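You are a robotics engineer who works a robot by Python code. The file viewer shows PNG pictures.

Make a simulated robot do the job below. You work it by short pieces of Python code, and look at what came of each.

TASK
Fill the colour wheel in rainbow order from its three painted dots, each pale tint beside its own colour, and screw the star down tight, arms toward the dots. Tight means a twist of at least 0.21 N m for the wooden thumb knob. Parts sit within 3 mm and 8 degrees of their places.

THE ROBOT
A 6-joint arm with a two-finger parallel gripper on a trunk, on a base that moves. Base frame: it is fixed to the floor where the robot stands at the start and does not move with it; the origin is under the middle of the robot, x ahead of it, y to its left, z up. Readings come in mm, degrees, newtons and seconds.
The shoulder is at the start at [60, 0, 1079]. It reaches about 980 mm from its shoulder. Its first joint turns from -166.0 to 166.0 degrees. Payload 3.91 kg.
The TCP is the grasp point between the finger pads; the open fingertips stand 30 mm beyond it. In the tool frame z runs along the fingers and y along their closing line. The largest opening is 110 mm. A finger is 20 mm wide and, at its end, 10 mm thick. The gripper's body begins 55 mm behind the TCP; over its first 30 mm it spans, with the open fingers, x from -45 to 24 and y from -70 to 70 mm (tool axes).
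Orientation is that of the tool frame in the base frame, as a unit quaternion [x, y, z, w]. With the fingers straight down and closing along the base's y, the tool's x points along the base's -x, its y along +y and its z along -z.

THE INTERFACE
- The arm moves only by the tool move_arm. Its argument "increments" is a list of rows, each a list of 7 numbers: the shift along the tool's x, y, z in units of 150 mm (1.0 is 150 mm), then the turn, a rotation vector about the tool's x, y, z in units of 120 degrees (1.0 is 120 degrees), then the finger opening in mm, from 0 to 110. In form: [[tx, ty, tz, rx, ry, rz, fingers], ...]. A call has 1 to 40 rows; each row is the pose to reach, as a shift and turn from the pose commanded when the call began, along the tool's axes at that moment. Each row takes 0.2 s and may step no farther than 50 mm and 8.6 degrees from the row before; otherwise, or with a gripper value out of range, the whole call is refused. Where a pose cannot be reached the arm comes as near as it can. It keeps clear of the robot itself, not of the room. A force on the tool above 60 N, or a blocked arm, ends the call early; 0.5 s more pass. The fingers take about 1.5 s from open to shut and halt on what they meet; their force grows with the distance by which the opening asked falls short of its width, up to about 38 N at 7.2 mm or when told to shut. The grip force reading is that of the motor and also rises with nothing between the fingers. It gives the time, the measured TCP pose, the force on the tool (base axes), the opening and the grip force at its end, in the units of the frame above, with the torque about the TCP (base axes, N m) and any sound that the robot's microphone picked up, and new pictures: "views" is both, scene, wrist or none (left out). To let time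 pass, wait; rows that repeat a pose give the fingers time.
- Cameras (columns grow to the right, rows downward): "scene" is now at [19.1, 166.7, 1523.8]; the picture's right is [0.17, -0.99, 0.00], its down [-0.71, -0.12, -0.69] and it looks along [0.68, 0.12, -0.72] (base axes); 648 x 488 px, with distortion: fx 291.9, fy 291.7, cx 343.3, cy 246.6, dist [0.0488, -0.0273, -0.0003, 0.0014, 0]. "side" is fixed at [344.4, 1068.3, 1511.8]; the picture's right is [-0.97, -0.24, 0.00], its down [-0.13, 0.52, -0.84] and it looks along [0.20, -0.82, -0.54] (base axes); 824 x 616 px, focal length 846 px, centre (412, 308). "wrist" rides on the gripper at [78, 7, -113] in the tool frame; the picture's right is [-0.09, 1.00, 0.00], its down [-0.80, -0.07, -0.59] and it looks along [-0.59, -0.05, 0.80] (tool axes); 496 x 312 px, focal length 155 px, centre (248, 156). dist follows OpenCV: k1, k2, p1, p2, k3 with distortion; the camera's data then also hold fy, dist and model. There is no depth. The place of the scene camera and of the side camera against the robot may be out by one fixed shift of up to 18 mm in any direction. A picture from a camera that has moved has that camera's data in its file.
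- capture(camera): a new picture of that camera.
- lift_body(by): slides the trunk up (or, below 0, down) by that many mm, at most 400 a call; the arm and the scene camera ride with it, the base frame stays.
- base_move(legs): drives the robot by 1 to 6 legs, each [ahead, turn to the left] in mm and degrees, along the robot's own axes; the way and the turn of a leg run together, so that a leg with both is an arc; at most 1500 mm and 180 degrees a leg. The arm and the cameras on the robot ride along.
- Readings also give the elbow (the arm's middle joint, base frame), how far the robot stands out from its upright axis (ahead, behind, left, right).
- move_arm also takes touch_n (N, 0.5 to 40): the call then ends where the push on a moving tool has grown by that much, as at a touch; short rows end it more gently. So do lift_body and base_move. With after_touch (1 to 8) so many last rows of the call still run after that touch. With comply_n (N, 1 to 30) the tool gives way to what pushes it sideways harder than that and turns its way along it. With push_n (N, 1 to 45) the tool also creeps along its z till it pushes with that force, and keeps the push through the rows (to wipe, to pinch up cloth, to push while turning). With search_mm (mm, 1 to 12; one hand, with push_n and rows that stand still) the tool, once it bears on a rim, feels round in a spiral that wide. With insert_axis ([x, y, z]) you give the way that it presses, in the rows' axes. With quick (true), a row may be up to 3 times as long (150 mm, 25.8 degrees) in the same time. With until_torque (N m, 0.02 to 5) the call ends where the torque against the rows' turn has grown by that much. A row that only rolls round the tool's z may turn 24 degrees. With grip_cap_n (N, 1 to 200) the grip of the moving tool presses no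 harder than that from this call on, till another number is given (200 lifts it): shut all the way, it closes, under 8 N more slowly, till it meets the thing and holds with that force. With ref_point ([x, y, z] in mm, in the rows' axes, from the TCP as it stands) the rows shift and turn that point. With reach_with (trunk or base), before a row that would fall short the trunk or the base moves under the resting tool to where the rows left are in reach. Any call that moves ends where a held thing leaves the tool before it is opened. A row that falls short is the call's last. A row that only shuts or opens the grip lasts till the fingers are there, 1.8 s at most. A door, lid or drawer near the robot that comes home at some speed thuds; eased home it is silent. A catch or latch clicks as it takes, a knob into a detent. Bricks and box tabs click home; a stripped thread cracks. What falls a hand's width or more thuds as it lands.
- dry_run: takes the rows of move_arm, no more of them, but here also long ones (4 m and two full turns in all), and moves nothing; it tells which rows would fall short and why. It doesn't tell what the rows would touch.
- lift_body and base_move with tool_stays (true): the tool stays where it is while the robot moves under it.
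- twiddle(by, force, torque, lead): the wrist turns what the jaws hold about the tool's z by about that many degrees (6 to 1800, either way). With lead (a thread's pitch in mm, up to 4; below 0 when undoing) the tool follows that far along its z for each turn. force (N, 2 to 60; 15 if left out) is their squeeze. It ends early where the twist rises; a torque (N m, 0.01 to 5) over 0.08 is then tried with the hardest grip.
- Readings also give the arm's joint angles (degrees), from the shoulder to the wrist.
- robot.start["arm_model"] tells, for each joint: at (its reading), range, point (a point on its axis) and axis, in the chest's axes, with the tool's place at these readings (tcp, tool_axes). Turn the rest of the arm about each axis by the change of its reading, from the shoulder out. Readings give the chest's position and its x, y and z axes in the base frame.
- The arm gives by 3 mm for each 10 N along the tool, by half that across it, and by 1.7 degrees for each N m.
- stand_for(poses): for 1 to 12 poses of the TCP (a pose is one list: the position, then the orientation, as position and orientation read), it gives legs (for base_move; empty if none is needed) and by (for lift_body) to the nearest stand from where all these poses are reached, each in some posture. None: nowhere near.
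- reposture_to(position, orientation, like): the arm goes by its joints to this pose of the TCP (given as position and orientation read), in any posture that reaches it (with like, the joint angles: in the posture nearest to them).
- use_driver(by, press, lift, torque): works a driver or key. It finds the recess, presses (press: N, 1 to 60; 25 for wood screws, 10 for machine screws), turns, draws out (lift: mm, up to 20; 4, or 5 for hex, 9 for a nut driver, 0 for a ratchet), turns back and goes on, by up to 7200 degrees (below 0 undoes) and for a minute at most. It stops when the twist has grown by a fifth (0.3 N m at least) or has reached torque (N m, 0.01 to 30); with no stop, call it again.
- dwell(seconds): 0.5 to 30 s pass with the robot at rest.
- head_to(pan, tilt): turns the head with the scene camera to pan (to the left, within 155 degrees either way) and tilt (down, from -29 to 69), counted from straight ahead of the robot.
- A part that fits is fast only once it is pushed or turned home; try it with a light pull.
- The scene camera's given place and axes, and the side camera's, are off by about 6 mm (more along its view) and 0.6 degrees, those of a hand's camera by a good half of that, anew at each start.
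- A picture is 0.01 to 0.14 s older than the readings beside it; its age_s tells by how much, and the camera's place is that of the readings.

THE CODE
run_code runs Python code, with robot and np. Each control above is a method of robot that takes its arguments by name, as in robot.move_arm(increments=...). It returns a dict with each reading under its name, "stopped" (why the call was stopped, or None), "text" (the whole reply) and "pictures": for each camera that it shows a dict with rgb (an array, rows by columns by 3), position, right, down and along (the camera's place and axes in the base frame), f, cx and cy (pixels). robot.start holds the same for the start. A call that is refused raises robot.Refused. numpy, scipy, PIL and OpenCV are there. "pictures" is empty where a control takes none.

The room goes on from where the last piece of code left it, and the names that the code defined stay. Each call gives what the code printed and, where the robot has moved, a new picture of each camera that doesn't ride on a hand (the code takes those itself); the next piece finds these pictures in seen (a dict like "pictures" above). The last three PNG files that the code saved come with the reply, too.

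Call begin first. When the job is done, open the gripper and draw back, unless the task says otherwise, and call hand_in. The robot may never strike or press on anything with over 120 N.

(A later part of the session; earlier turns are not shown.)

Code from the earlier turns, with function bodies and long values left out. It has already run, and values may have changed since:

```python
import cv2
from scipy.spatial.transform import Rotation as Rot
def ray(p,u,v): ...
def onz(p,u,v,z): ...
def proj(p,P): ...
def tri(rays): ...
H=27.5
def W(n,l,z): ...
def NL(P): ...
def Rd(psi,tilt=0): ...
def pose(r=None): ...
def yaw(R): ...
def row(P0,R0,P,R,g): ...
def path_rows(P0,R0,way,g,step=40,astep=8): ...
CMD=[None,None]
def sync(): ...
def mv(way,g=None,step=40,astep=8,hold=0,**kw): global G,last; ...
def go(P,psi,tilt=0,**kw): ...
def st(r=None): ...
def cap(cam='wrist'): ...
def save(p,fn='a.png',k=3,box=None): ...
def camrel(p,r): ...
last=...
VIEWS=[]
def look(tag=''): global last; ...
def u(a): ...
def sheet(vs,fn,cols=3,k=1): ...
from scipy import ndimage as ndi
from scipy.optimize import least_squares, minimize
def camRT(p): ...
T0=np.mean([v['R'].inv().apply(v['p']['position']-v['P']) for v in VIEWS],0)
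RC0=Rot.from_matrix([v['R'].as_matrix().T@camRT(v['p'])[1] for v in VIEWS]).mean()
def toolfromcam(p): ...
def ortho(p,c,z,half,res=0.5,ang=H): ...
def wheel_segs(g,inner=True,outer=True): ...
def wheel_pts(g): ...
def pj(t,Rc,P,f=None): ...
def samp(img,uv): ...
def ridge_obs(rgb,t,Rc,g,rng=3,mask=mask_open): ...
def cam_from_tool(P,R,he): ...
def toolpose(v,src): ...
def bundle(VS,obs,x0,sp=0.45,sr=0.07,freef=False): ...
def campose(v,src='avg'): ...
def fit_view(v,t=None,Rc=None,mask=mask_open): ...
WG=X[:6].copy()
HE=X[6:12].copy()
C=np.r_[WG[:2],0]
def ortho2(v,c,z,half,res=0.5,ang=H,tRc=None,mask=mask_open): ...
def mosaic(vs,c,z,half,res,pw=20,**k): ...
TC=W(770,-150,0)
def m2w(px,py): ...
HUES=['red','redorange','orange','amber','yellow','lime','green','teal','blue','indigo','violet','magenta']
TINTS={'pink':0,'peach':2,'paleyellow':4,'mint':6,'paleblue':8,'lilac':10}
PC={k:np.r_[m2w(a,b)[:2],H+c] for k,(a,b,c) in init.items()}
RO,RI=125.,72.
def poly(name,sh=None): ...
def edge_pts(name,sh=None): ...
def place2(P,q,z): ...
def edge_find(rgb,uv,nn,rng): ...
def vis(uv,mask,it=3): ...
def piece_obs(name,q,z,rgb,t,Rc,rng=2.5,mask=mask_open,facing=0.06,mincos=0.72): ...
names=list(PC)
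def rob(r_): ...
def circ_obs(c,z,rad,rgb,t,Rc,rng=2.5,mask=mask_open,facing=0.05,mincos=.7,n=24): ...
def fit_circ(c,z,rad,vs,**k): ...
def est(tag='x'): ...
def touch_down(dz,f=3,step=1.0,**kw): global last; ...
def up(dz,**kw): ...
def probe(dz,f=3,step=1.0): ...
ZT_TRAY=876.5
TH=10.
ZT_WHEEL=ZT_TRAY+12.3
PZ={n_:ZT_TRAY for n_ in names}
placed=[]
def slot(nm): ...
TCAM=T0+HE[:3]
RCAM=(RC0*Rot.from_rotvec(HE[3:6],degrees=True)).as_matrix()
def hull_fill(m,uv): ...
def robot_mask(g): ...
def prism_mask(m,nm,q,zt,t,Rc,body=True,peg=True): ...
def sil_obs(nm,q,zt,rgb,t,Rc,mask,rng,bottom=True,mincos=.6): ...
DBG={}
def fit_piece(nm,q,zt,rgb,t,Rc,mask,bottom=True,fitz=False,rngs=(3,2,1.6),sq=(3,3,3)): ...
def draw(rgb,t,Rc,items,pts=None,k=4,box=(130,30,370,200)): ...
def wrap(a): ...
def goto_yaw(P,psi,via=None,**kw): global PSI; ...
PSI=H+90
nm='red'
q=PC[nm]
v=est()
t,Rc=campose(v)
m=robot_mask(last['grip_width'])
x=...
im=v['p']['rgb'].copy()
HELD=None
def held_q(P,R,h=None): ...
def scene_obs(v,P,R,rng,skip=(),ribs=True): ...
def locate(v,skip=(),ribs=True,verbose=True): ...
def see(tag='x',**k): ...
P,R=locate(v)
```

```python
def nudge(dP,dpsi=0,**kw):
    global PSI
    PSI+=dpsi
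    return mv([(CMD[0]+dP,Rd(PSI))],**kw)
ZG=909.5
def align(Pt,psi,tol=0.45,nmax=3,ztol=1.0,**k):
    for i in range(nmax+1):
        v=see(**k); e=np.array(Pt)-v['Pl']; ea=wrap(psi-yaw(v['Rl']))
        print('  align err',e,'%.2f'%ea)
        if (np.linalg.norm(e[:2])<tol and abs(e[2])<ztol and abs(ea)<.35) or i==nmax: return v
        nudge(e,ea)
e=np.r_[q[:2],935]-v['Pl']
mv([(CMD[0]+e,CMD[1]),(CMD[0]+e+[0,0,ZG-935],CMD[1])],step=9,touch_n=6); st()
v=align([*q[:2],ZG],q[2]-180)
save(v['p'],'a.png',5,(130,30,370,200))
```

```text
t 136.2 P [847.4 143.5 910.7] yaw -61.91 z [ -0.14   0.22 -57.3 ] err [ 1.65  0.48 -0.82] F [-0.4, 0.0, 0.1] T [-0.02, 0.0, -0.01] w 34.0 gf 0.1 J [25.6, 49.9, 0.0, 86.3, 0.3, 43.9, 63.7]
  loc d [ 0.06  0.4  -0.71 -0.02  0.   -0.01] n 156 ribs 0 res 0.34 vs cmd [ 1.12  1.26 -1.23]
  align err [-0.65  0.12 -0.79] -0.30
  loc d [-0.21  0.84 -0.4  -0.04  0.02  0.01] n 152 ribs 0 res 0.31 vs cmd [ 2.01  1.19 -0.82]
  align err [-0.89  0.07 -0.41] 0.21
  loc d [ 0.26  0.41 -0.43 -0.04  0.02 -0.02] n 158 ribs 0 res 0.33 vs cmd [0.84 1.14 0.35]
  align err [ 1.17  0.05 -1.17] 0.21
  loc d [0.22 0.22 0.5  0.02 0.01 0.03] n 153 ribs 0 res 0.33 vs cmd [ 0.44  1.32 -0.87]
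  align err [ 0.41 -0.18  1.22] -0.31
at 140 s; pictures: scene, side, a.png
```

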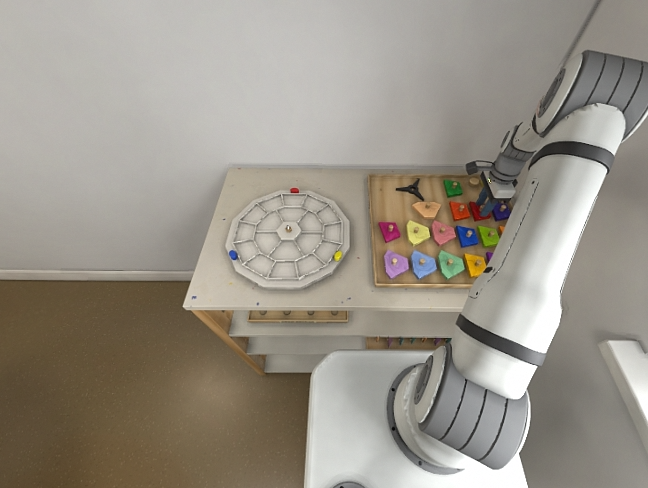

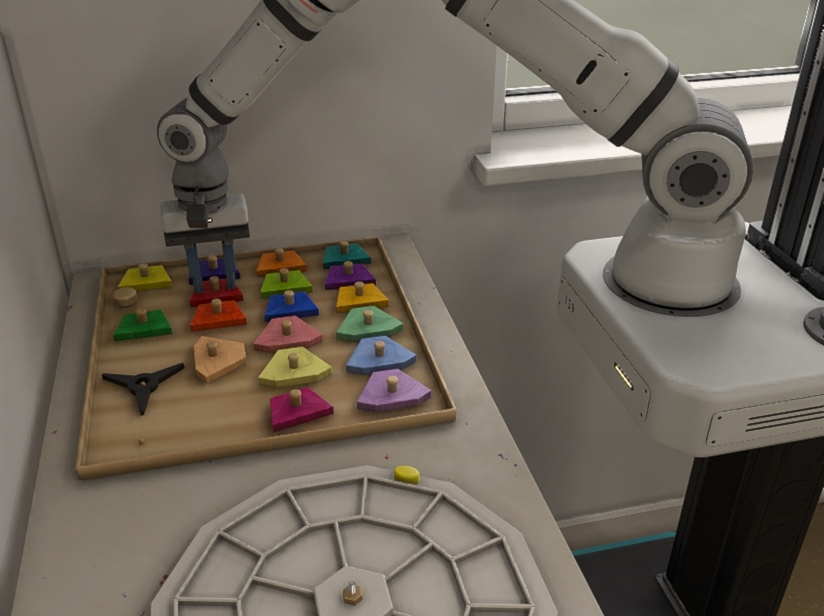

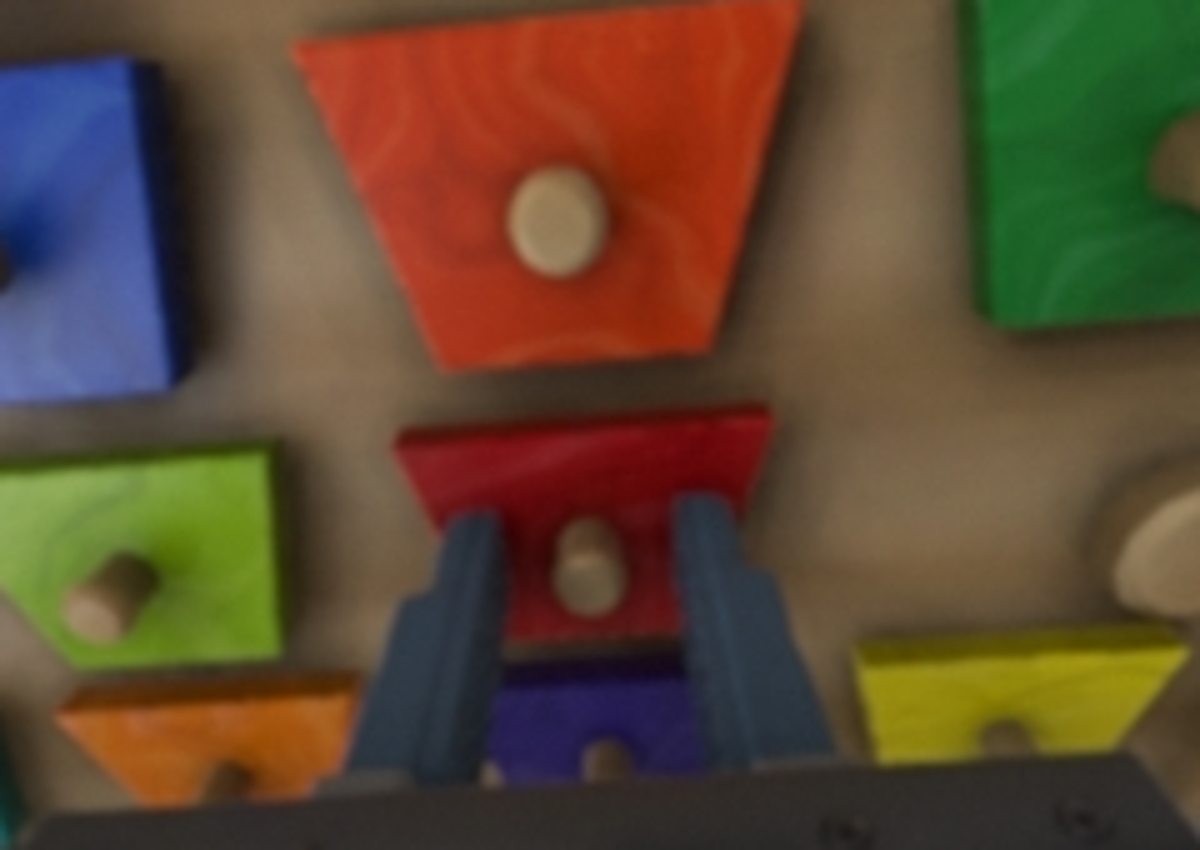

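```python
def grip(g,hold=0,**kw):
    return mv([(CMD[0],CMD[1])],g=g,hold=hold,**kw)
def rel_hand(q,zt,P,R):
    d=R.inv().apply(np.r_[q[:2],zt]-P); return np.array([-d[0],d[1],wrap(q[2]-yaw(R)-180)+180]),d[2]
grip(0); st()
v=see(skip=(nm,)); st()
hq,dz=rel_hand(PC[nm],PZ[nm],v['Pl'],v['Rl']); print('expected in hand',hq,dz)
hq[1]=0; HELD=(nm,hq,dz); vg=v
nudge(np.array([0,0,60.]),step=15); v=see(); st()
def inhand(v,bottom=True,verbose=True):
    P,R=v['Pl'],v['Rl']; t,Rc=v['tRc']; q,z=held_q(P,R,v['held']); m=robot_mask(v['g'])
    x,sd,n,rs=fit_piece(v['held'][0],q,z,v['p']['rgb'],t,Rc,m,bottom,sq=(1,1,2))
    h,_=rel_hand(x[:3],z,P,R)
    if verbose: print('  inhand',h,'prior',v['held'][1],sd[:3],n,'%.2f'%rs)
    return h,x
h,x=inhand(v)
save(draw(v['p']['rgb'],*v['tRc'],[(nm,x[:3],x[3],(0,255,0))],DBG['o'],k=8,box=(180,80,320,190)),'a.png',1)
save(vg['p'],'b.png',8,(180,80,320,190))
```

```text
t 140.9 P [845.  144.4 907.6] yaw -61.85 z [ -0.04   0.16 -57.3 ] err [-0.38  1.13 -1.55] F [0.2, 0.5, 0.0] T [-0.02, 0.01, -0.03] w 12.0 gf 38.2 J [25.5, 50.0, 0.0, 86.5, 0.3, 43.7, 63.8]
  loc d [ 0.23  0.22  0.52 -0.    0.01  0.04] n 138 ribs 0 res 0.31 vs cmd [ 0.63  1.42 -1.05]
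t 141.5 P [845.  144.4 907.6] yaw -61.85 z [ -0.04   0.16 -57.3 ] err [-0.38  1.13 -1.55] F [0.3, -0.3, 0.1] T [-0.02, 0.0, 0.0] w 12.0 gf 38.0 J [25.5, 50.0, 0.0, 86.5, 0.3, 43.7, 63.8]
expected in hand [  0.49   0.04 179.69] 31.598464766412103
  loc d [ 0.09  0.37 -0.3   0.01  0.01 -0.02] n 217 ribs 0 res 0.22 vs cmd [ 1.62  1.21 -1.52]
t 143.3 P [846.7 143.7 968. ] yaw -61.85 z [ -0.04   0.16 -57.3 ] err [ 1.32  0.43 -1.15] F [0.1, 0.3, -1.0] T [0.03, 0.01, 0.0] w 12.0 gf 38.3 J [25.6, 44.7, 0.0, 85.9, 0.3, 49.5, 63.8]
  inhand [  1.28  -0.8  179.39] prior [  0.49   0.   179.69] [0.12 0.1  0.21] 27 0.39
at 143 s; pictures: scene, side, a.png, b.png
```

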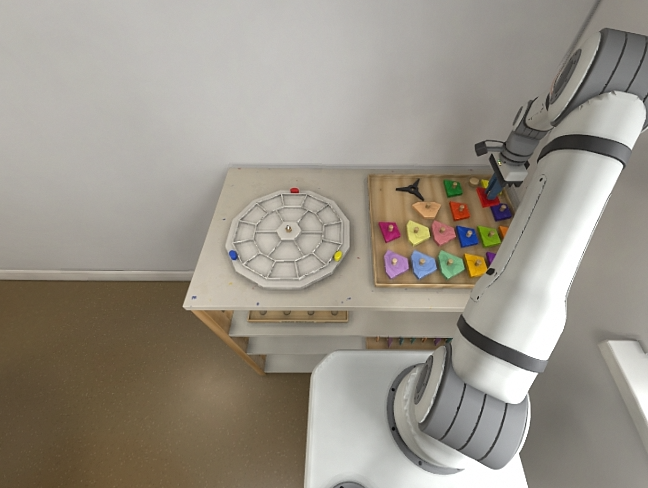

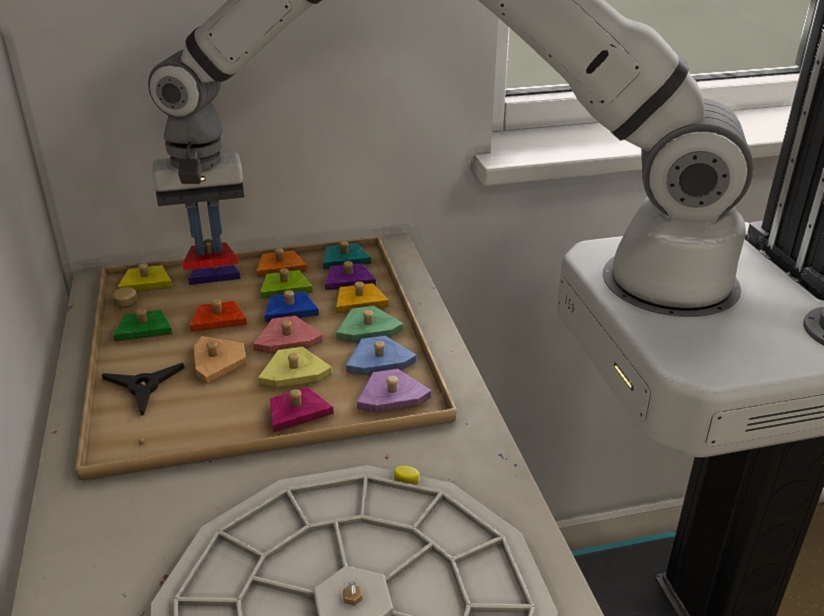

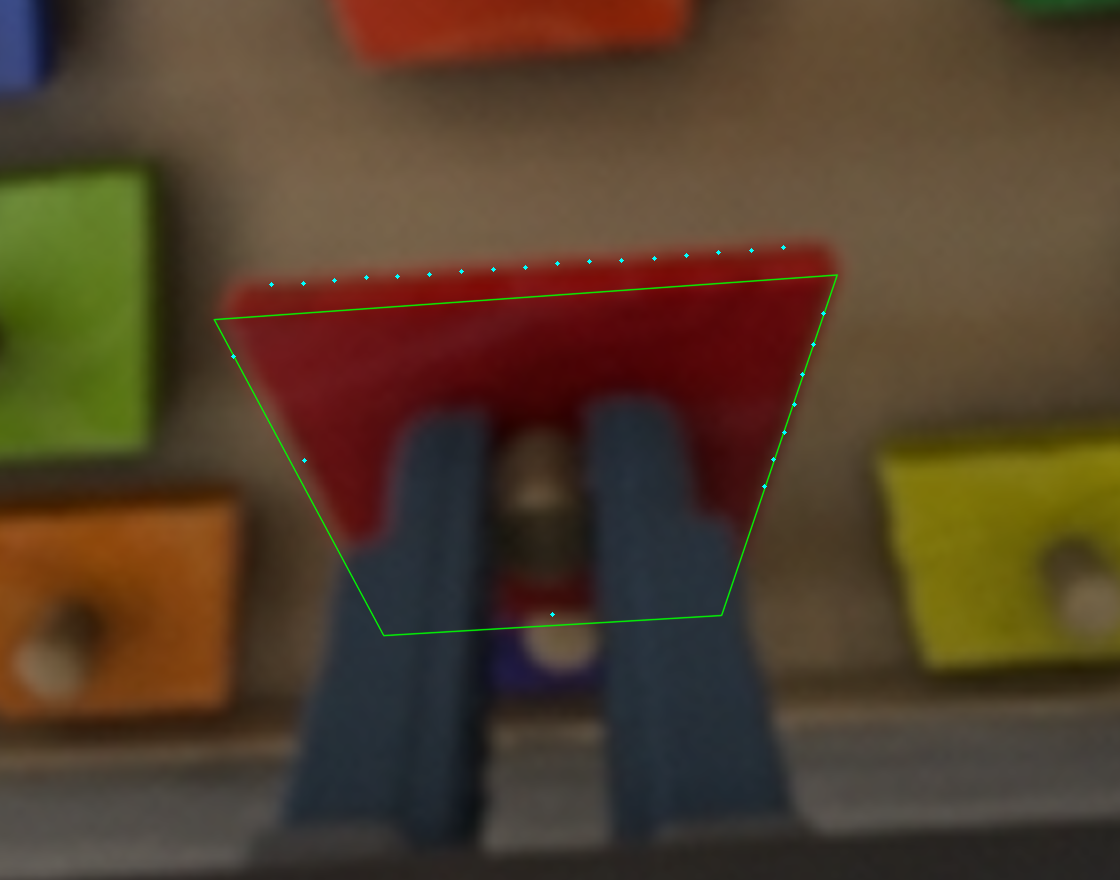

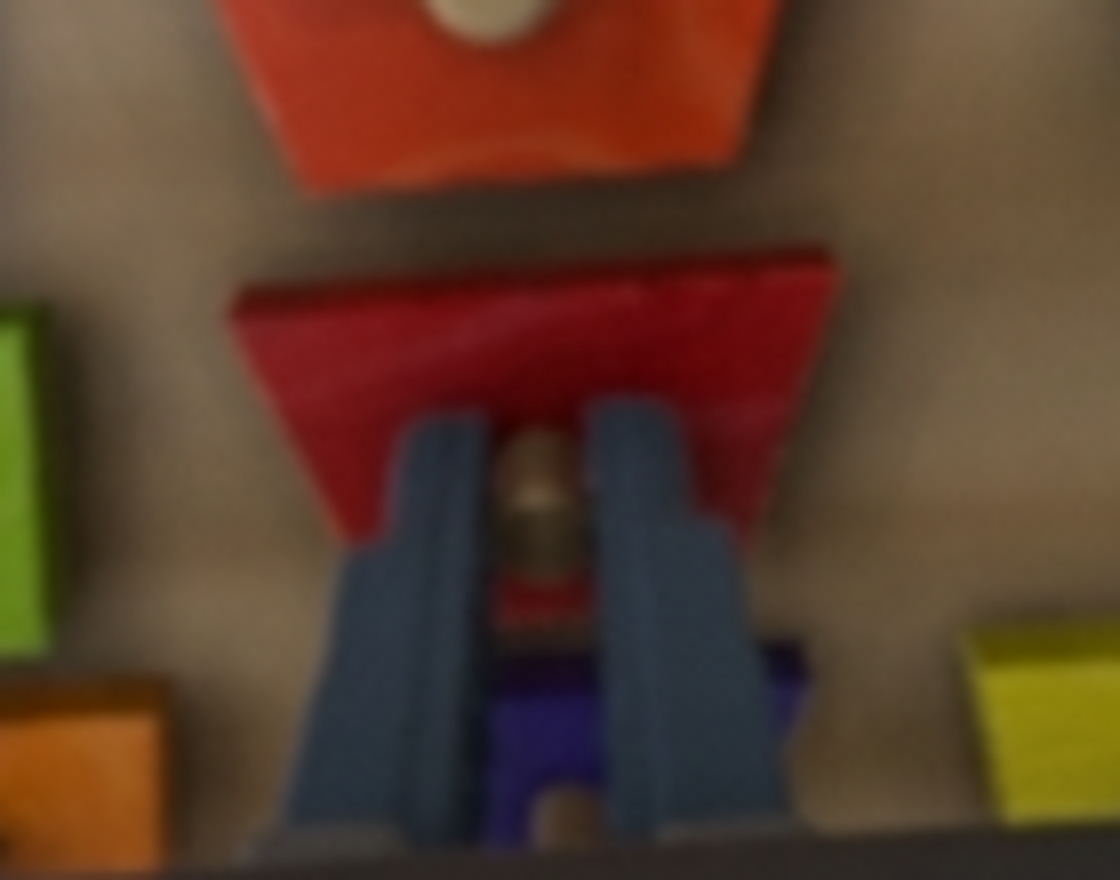

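```python
def tool_for(qs,zt,h=None):
    nm_,hq,dz=h or HELD; psi=qs[2]-hq[2]
    return np.r_[qs[:2],zt]-Rd(psi).apply([-hq[0],hq[1],dz]),psi
def unwrap_psi(psi,P,margin=168):
    n,l,_=NL(P); j1=-np.degrees(np.arctan2(l,n-265))
    c=[psi+360*k for k in (-2,-1,0,1,2)]
    c=[p_ for p_ in c if abs(-j1-(p_-H))<margin]
    return min(c,key=lambda p_:abs(p_-PSI))
qs=slot(nm); Pt,psi=tool_for(qs,ZT_WHEEL); psi=unwrap_psi(psi,Pt); print(Pt,psi)
goto_yaw([*Pt[:2],985],psi); st()
goto_yaw(Pt+[0,0,20],psi); v=see(); st(); h,x=inhand(v)
save(draw(v['p']['rgb'],*v['tRc'],[(nm,x[:3],x[3],(0,255,0))],DBG['o'],k=6),'a.png',1)
print(Pt+[0,0,20]-v['Pl'])
```

```text
[607.12 670.51 920.4 ] 207.80455704678778
t 150.3 P [607.  671.2 985.9] yaw -151.98 z [  0.11   0.03 -57.3 ] err [-0.12  0.69  0.9 ] F [-0.3, 0.6, -0.1] T [0.01, 0.01, 0.04] w 12.0 gf 37.9 J [-28.2, 50.0, 0.0, 72.2, 0.0, 57.7, -152.2]
  loc d [ 0.71  0.12 -0.54 -0.    0.03 -0.01] n 53 ribs 53 res 0.29 vs cmd [ 0.51 -0.22  0.38]
t 151.8 P [607.1 670.  941.4] yaw -152.09 z [  0.11   0.03 -57.3 ] err [-0.02 -0.51  1.  ] F [0.5, -0.4, -0.3] T [0.0, 0.01, -0.04] w 12.0 gf 38.1 J [-28.1, 53.4, 0.0, 73.1, 0.0, 53.4, -152.1]
  inhand [  0.24  -0.29 179.91] prior [  0.49   0.   179.69] [0.13 0.15 0.3 ] 32 0.53
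[-0.51  0.22 -0.38]
at 152 s; pictures: scene, side, a.png
```

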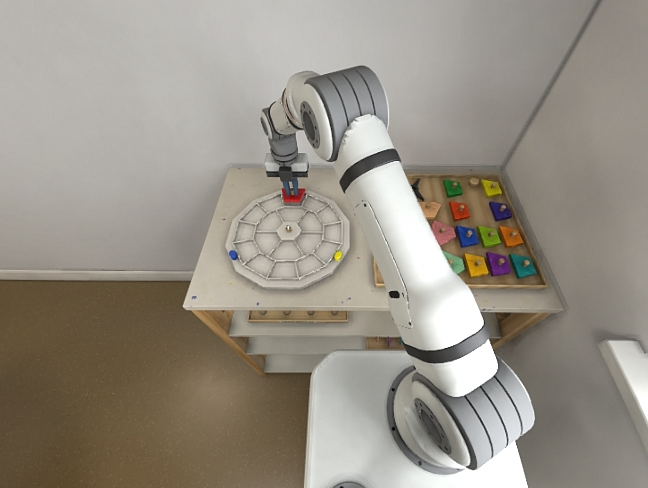

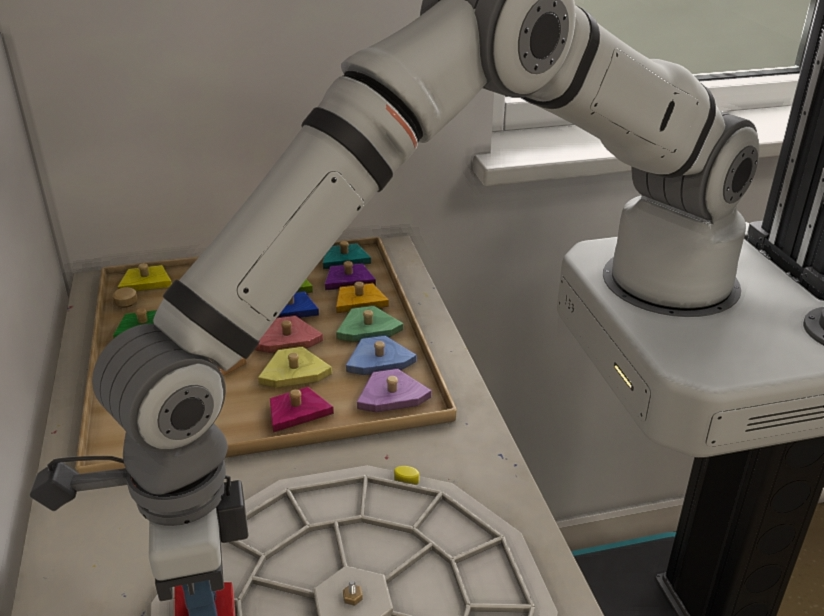

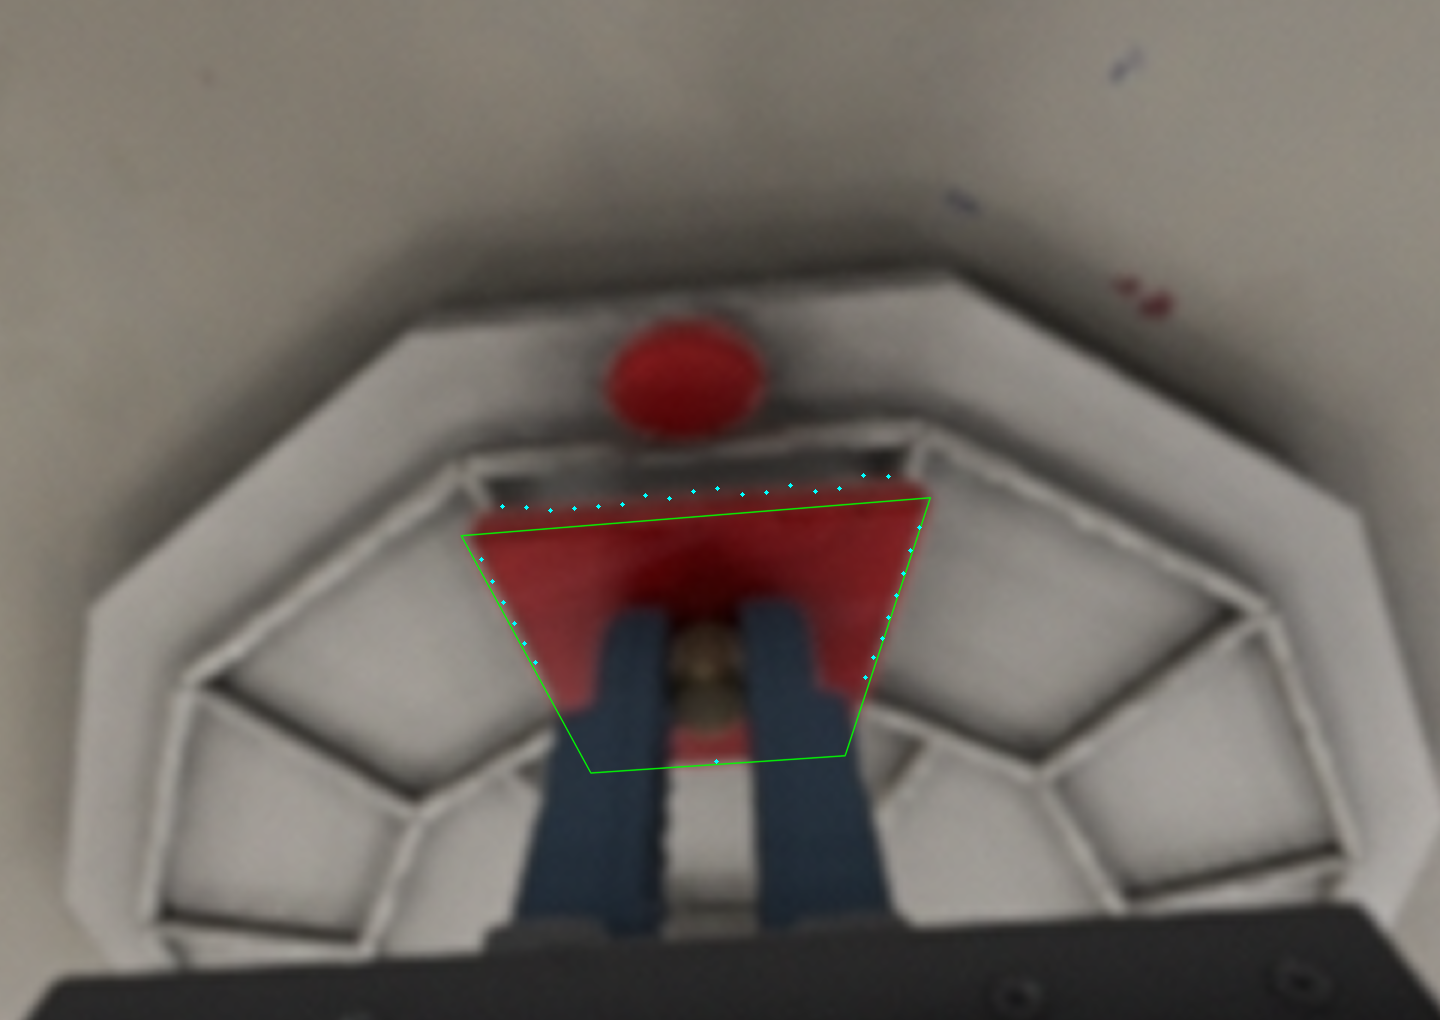

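```python
e=Pt+[0,0,20]-v['Pl']
nudge(e+[0,0,-12],step=6); v=see(); print(Pt+[0,0,8]-v['Pl'],wrap(psi-yaw(v['Rl'])))
r,v=probe(11,f=4,step=1.0); v['held']=HELD; locate(v); print(v['Pl']-Pt); st()
save(v['p'],'a.png',6,(130,30,370,200))
```

```text
loc d [ 0.48  0.11 -0.71  0.02  0.03 -0.02] n 49 ribs 49 res 0.40 vs cmd [0.36 0.07 0.5 ]
[ 0.15 -0.29 -0.12] -0.0777089833862874
probe True [606.79 671.78 920.52] xy err [0.18 1.05] [-0.3, -0.1, 0.7] [-0.3, 0.2, 0.4]
  loc d [ 0.39 -0.3  -0.34 -0.    0.01 -0.02] n 41 ribs 41 res 0.18 vs cmd [ 0.56  0.76 -7.84]
[ 0.05  0.98 -0.22]
t 156.9 P [607.9 670.9 920.3] yaw -152.09 z [  0.11   0.03 -57.3 ] err [ 1.29  0.17 -0.22] F [-0.3, 0.2, 0.4] T [0.02, 0.01, 0.04] w 12.0 gf 38.1 J [-28.2, 55.2, 0.0, 73.1, 0.0, 51.6, -152.0]
at 157 s; pictures: scene, side, a.png
```

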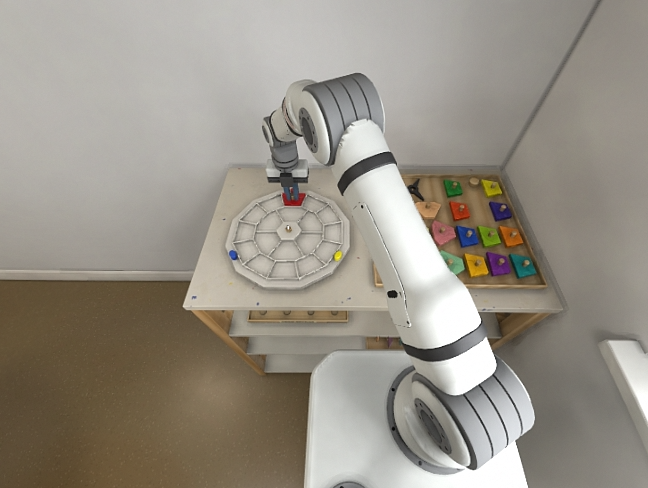

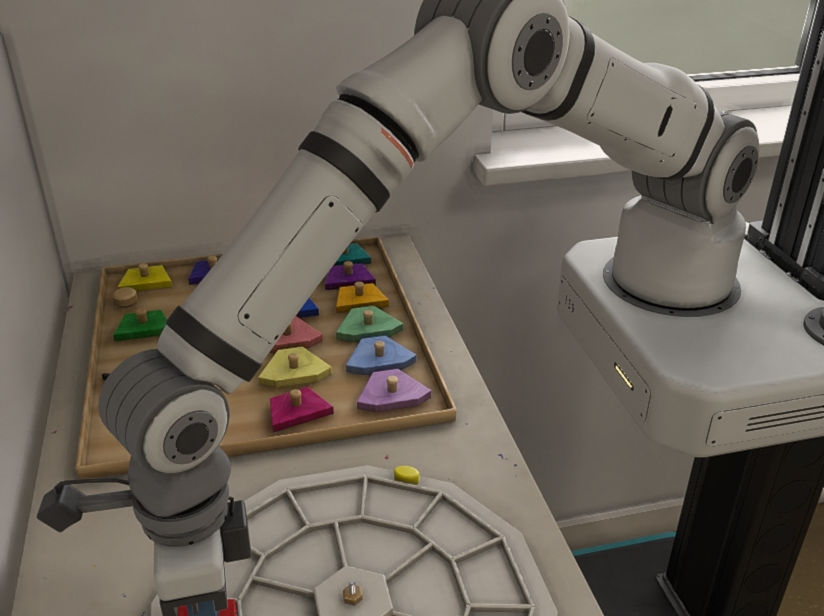

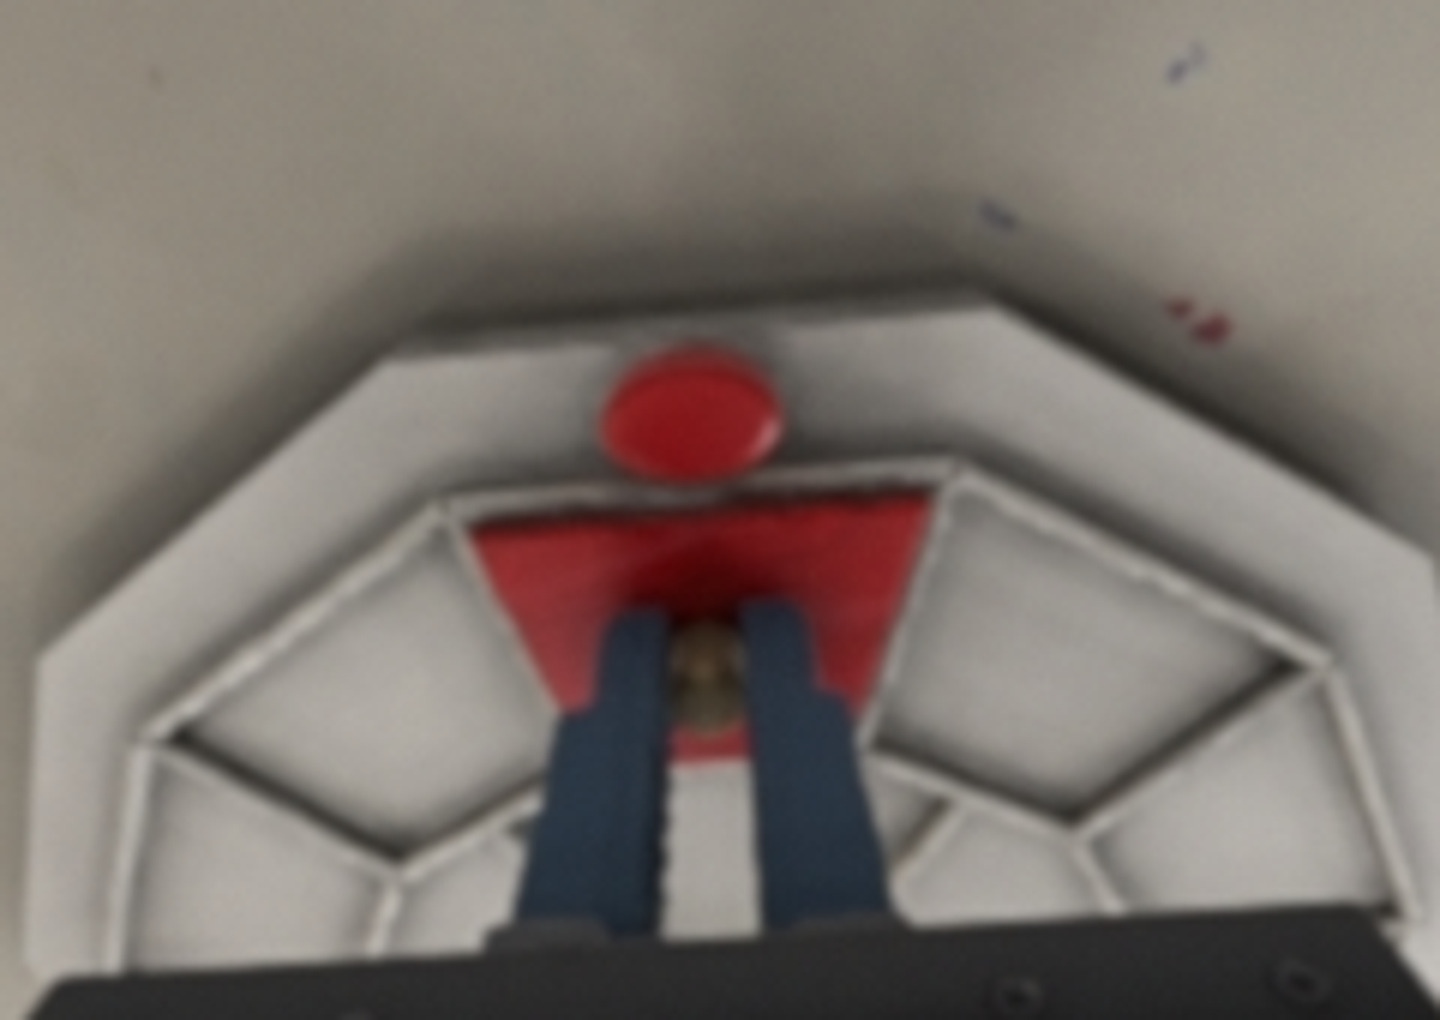

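```python
def release(v):
    global HELD
    nm=HELD[0]; q,z=held_q(v['Pl'],v['Rl'])
    grip(30); assert last['grip_width']>25
    PC[nm]=q; PZ[nm]=ZT_WHEEL; placed.append(nm); HELD=None
    nudge(np.array([0,0,30.]),step=12); nudge(np.array([0,0,985-CMD[0][2]]),g=34)
    v=see(skip=(nm,),verbose=False); t,Rc=v['tRc']; m=robot_mask(v['g']); prism_mask(m,nm,q,PZ[nm],t,Rc,body=False)
    x,sd,n,rs=fit_piece(nm,q,PZ[nm],v['p']['rgb'],t,Rc,m,False,sq=(.4,.4,.4),rngs=(2,1.6)); s_=slot(nm)
    print(' released',nm,'off slot (hand)',q[:2]-s_[:2],'%.2f'%wrap(q[2]-s_[2]),'(seen)',x[:2]-s_[:2],'%.2f'%wrap(x[2]-s_[2]),n)
    return v
def safe_spot(P):
    n,l,z=NL(P); return W(min(n,900),max(l,-270),z)
def pick(nm,side=180):
    global HELD
    q=PC[nm]; P=np.r_[q[:2],985]
    qs=slot(nm)
    psi=unwrap_psi(q[2]-side,P)
    goto_yaw(safe_spot(P),psi,g=34)
    mv([(P-[0,0,20],Rd(psi)),(np.r_[q[:2],935],Rd(psi))],step=30); v=see(verbose=False)
    e=np.r_[q[:2],935]-v['Pl']; assert np.linalg.norm(e)<5,e
    r=mv([(CMD[0]+e+[0,0,ZG-935],CMD[1])],step=9,touch_n=6); assert not r['stopped']
    for i in range(3):
        v=see(verbose=False); e=np.r_[q[:2],ZG]-v['Pl']
        if abs(e@u(psi+90))<0.7 and abs(e@u(psi))<1.2 and -1.5<e[2]<1.3: break
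        if i<2: nudge(e*.7)
    grip(0); w=last['grip_width']; assert 10.5<w<13.5,w
    v=see(skip=(nm,),verbose=False); hq,dz=rel_hand(PC[nm],PZ[nm],v['Pl'],v['Rl'])
    print('picked',nm,'w',w,'in hand',hq,'%.1f'%dz,'F',last['contact_force']); hq[1]=0; HELD=(nm,hq,dz)
    nudge(np.array([0,0,25.]),step=12); 
    mv([(np.r_[CMD[0][:2],970],CMD[1]),(safe_spot(np.r_[CMD[0][:2],985]),CMD[1])])
    assert 10.5<last['grip_width']<13.5
def put(hover=8,tol=0.55):
    nm=HELD[0]; qs=slot(nm); Pt,psi=tool_for(qs,ZT_WHEEL); psi=unwrap_psi(psi,Pt)
    goto_yaw([*Pt[:2],985],psi); goto_yaw(Pt+[0,0,hover+12],psi); v=see(verbose=False); h,x=inhand(v)
    d=h-HELD[1]; d[2]=wrap(d[2]); assert np.abs(d[:2]).max()<1.6 and abs(d[2])<2, d
    return insert(v,Pt,psi,hover,tol)
def insert(v,Pt,psi,hover,tol):
    e=Pt+[0,0,hover]-v['Pl']; assert np.linalg.norm(e[:2])<4
    nudge(e,wrap(psi-yaw(v['Rl']))*.7,step=6)
    for i in range(5):
        v=see(verbose=False); e=Pt+[0,0,hover]-v['Pl']; ea=wrap(psi-yaw(v['Rl']))
        if (np.linalg.norm(e[:2])<tol and abs(ea)<.45) or i==4: break
        nudge(np.r_[e[:2]*.7,0],ea*.6)
    print('  hover err',e,'%.2f'%ea,'tries',i)
    r,v=probe(hover-e[2]+3,f=4,step=1.0); v['held']=HELD; locate(v,verbose=False); e=v['Pl']-Pt
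    print('  seat err',e)
    return v,abs(e[2])<1.2
def do(nm,side=180,**k):
    pick(nm,side); v,ok=put(**k)
    assert ok,'not seated'
    return release(v)
v1=release(v)
v2=do('redorange'); sheet([v1,v2],'a.png',2,1.5)
```

```text
released red off slot (hand) [0.12 1.03] 0.09 (seen) [1.2  0.73] -0.15 30
Traceback (most recent call last):
  File "code26", line 54, in <module>
    v2=do('redorange'); sheet([v1,v2],'a.png',2,1.5)
  File "code26", line 50, in do
    pick(nm,side); v,ok=put(**k)
    ~~~~^^^^^^^^^
  File "code26", line 27, in pick
    grip(0); w=last['grip_width']; assert 10.5<w<13.5,w
                                          ^^^^^^^^^^^
AssertionError: 0.0
at 172 s; pictures: scene, side
```

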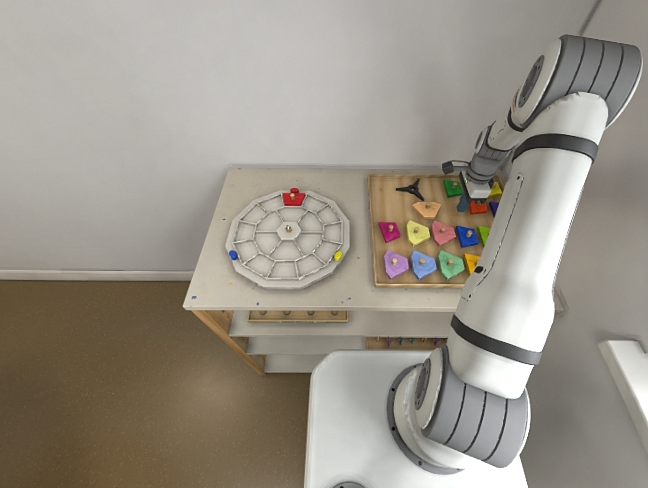

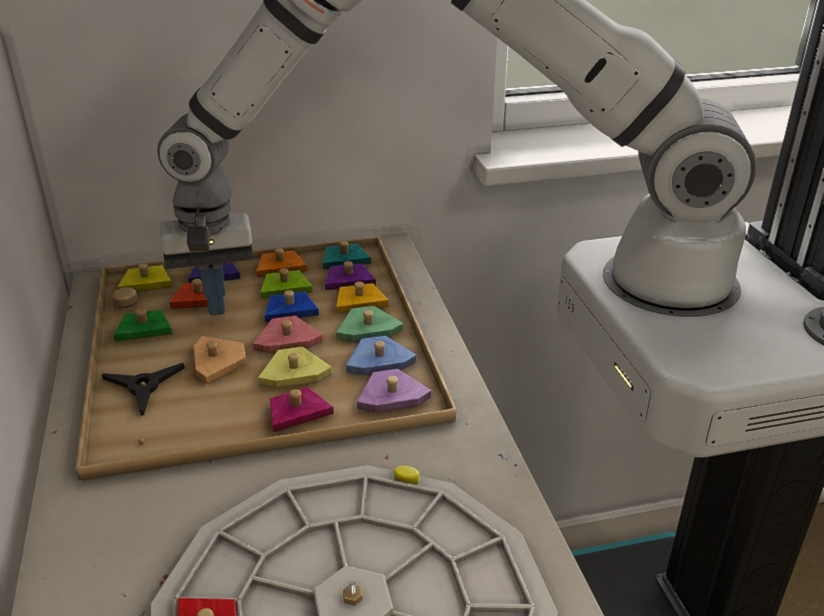

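```python
print(last['text'])
for v in VIEWS[-4:]: print(v['Pl'],v['cmdP'],v['g'],yaw(v['Rl']))
p=cap()
sheet([x['p']['rgb'][30:210,128:368] for x in VIEWS[-3:]]+[p['rgb'][30:210,128:368]],'a.png',2,3)
```

```text
t: 171.7
position: [816.8, 198.7, 908.3]
orientation: [0.518, 0.856, 0.002, 0.0]
contact_force: [0.5, -0.1, 0.0]
mean force: [-0.05, 0.15, -0.08]
ft_torque: [0.02, -0.01, 0.04]
grip_width: 0.0
gripper_force: 29.4
joint angles: [20.1, 47.3, 0.0, 92.3, 0.4, 40.4, 69.6]
elbow: [550.6, 165.6, 1369.7]
joints allow a turn about the tool's z of: [100.0, -240.0]
trunk travel left (down, up): [-553.0, 57.0]
robot x, y, heading: [180.8, 94.6, 27.8]
stands out: [670.0, 260.0, 263.0, 263.0]
chest position: [180.5, 93.0, 1126.1]
chest axes: [[0.886, 0.4637, -0.0002], [-0.4637, 0.886, 0.0], [0.0002, 0.0001, 1.0]]
head pan, tilt: [0.0, 55.1]
[607.18 671.49 920.18] [606.61 670.73 928.02] 12.0 -152.1059067991671
[607.08 672.6  984.21] [606.61 670.73 985.  ] 33.9 -152.09365398813114
[817.86 200.25 933.34] [817.4  199.28 935.  ] 33.9 -62.43116053758659
[816.82 199.73 909.23] [816.94 198.31 911.16] 33.9 -62.44716253271256
at 172 s; pictures: a.png
```

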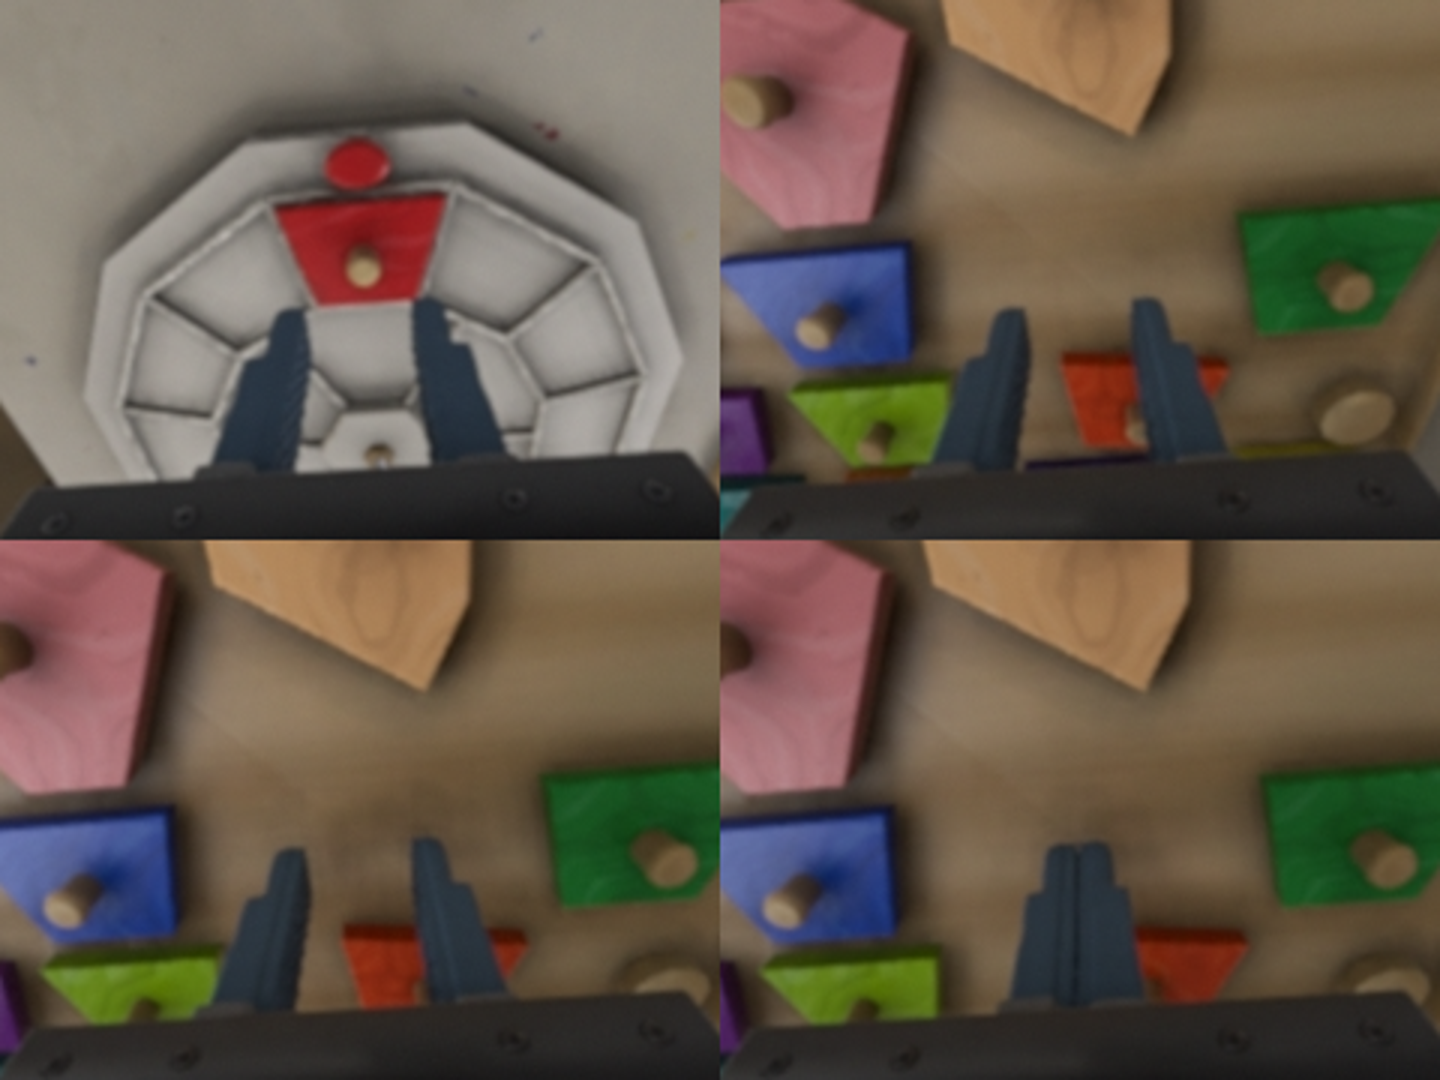

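```python
nudge(np.array([0,0,30.]),step=12); goto_yaw(W(830,-250,990),H-90,g=110)
T2=[]
for n,l,dpsi in [(840,-290,-90),(880,-270,-45),(880,-250,0),(760,-200,0),(800,-60,0)]:
    goto_yaw(W(n,l,990),H+dpsi); v=see(skip=('redorange',)); T2.append(v)
def mos2(vs,c,z,half,res,pw=20,ang=H):
    acc=0;ws=0
    for v in vs:
        im,ok,cs=ortho2(v,c,z,half,res,ang=ang,tRc=v['tRc'],mask=robot_mask(v['g'])); w=ok*np.clip(cs,0,1)**pw+1e-14*(ok+1e-3); acc=acc+im*w[...,None]; ws=ws+w
    return (acc/ws[...,None]).astype(np.uint8)
def overlay(M,c,res,items,ang=H):
    M=M.copy(); n=M.shape[0]
    for nm_,q_ in items:
        d=place2(poly(nm_),q_,0)-np.r_[c[:2],0]; uv=np.stack([d@u(ang-90),-d@u(ang)],1)/res+(n-1)/2
        cv2.polylines(M,[np.round(uv*8).astype(np.int32)],True,(255,255,255),1,cv2.LINE_AA,3)
    return M
M=mos2(T2,TC,ZT_TRAY,240,0.4); save(overlay(M,TC,.4,[(n_,PC[n_]) for n_ in names]),'a.png',1)
```

```text
loc d [ 0.18  0.07 -0.15 -0.01  0.01  0.02] n 171 ribs 0 res 0.24 vs cmd [ 0.21  1.61 -1.21]
  loc d [-0.34  0.01 -0.17 -0.08 -0.02 -0.05] n 127 ribs 0 res 0.29 vs cmd [ 1.32  0.42 -2.27]
  loc d [ 0.42  0.48  0.38  0.03 -0.07 -0.01] n 105 ribs 0 res 0.30 vs cmd [ 0.72  1.05 -1.99]
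  loc d [-0.11 -0.28 -0.46  0.01 -0.   -0.02] n 246 ribs 0 res 0.17 vs cmd [ 1.59  0.32 -3.07]
  loc d [ 0.21  0.04 -0.08 -0.09 -0.03 -0.03] n 202 ribs 0 res 0.22 vs cmd [-1.42  1.18 -1.89]
at 183 s; pictures: scene, side, a.png
```

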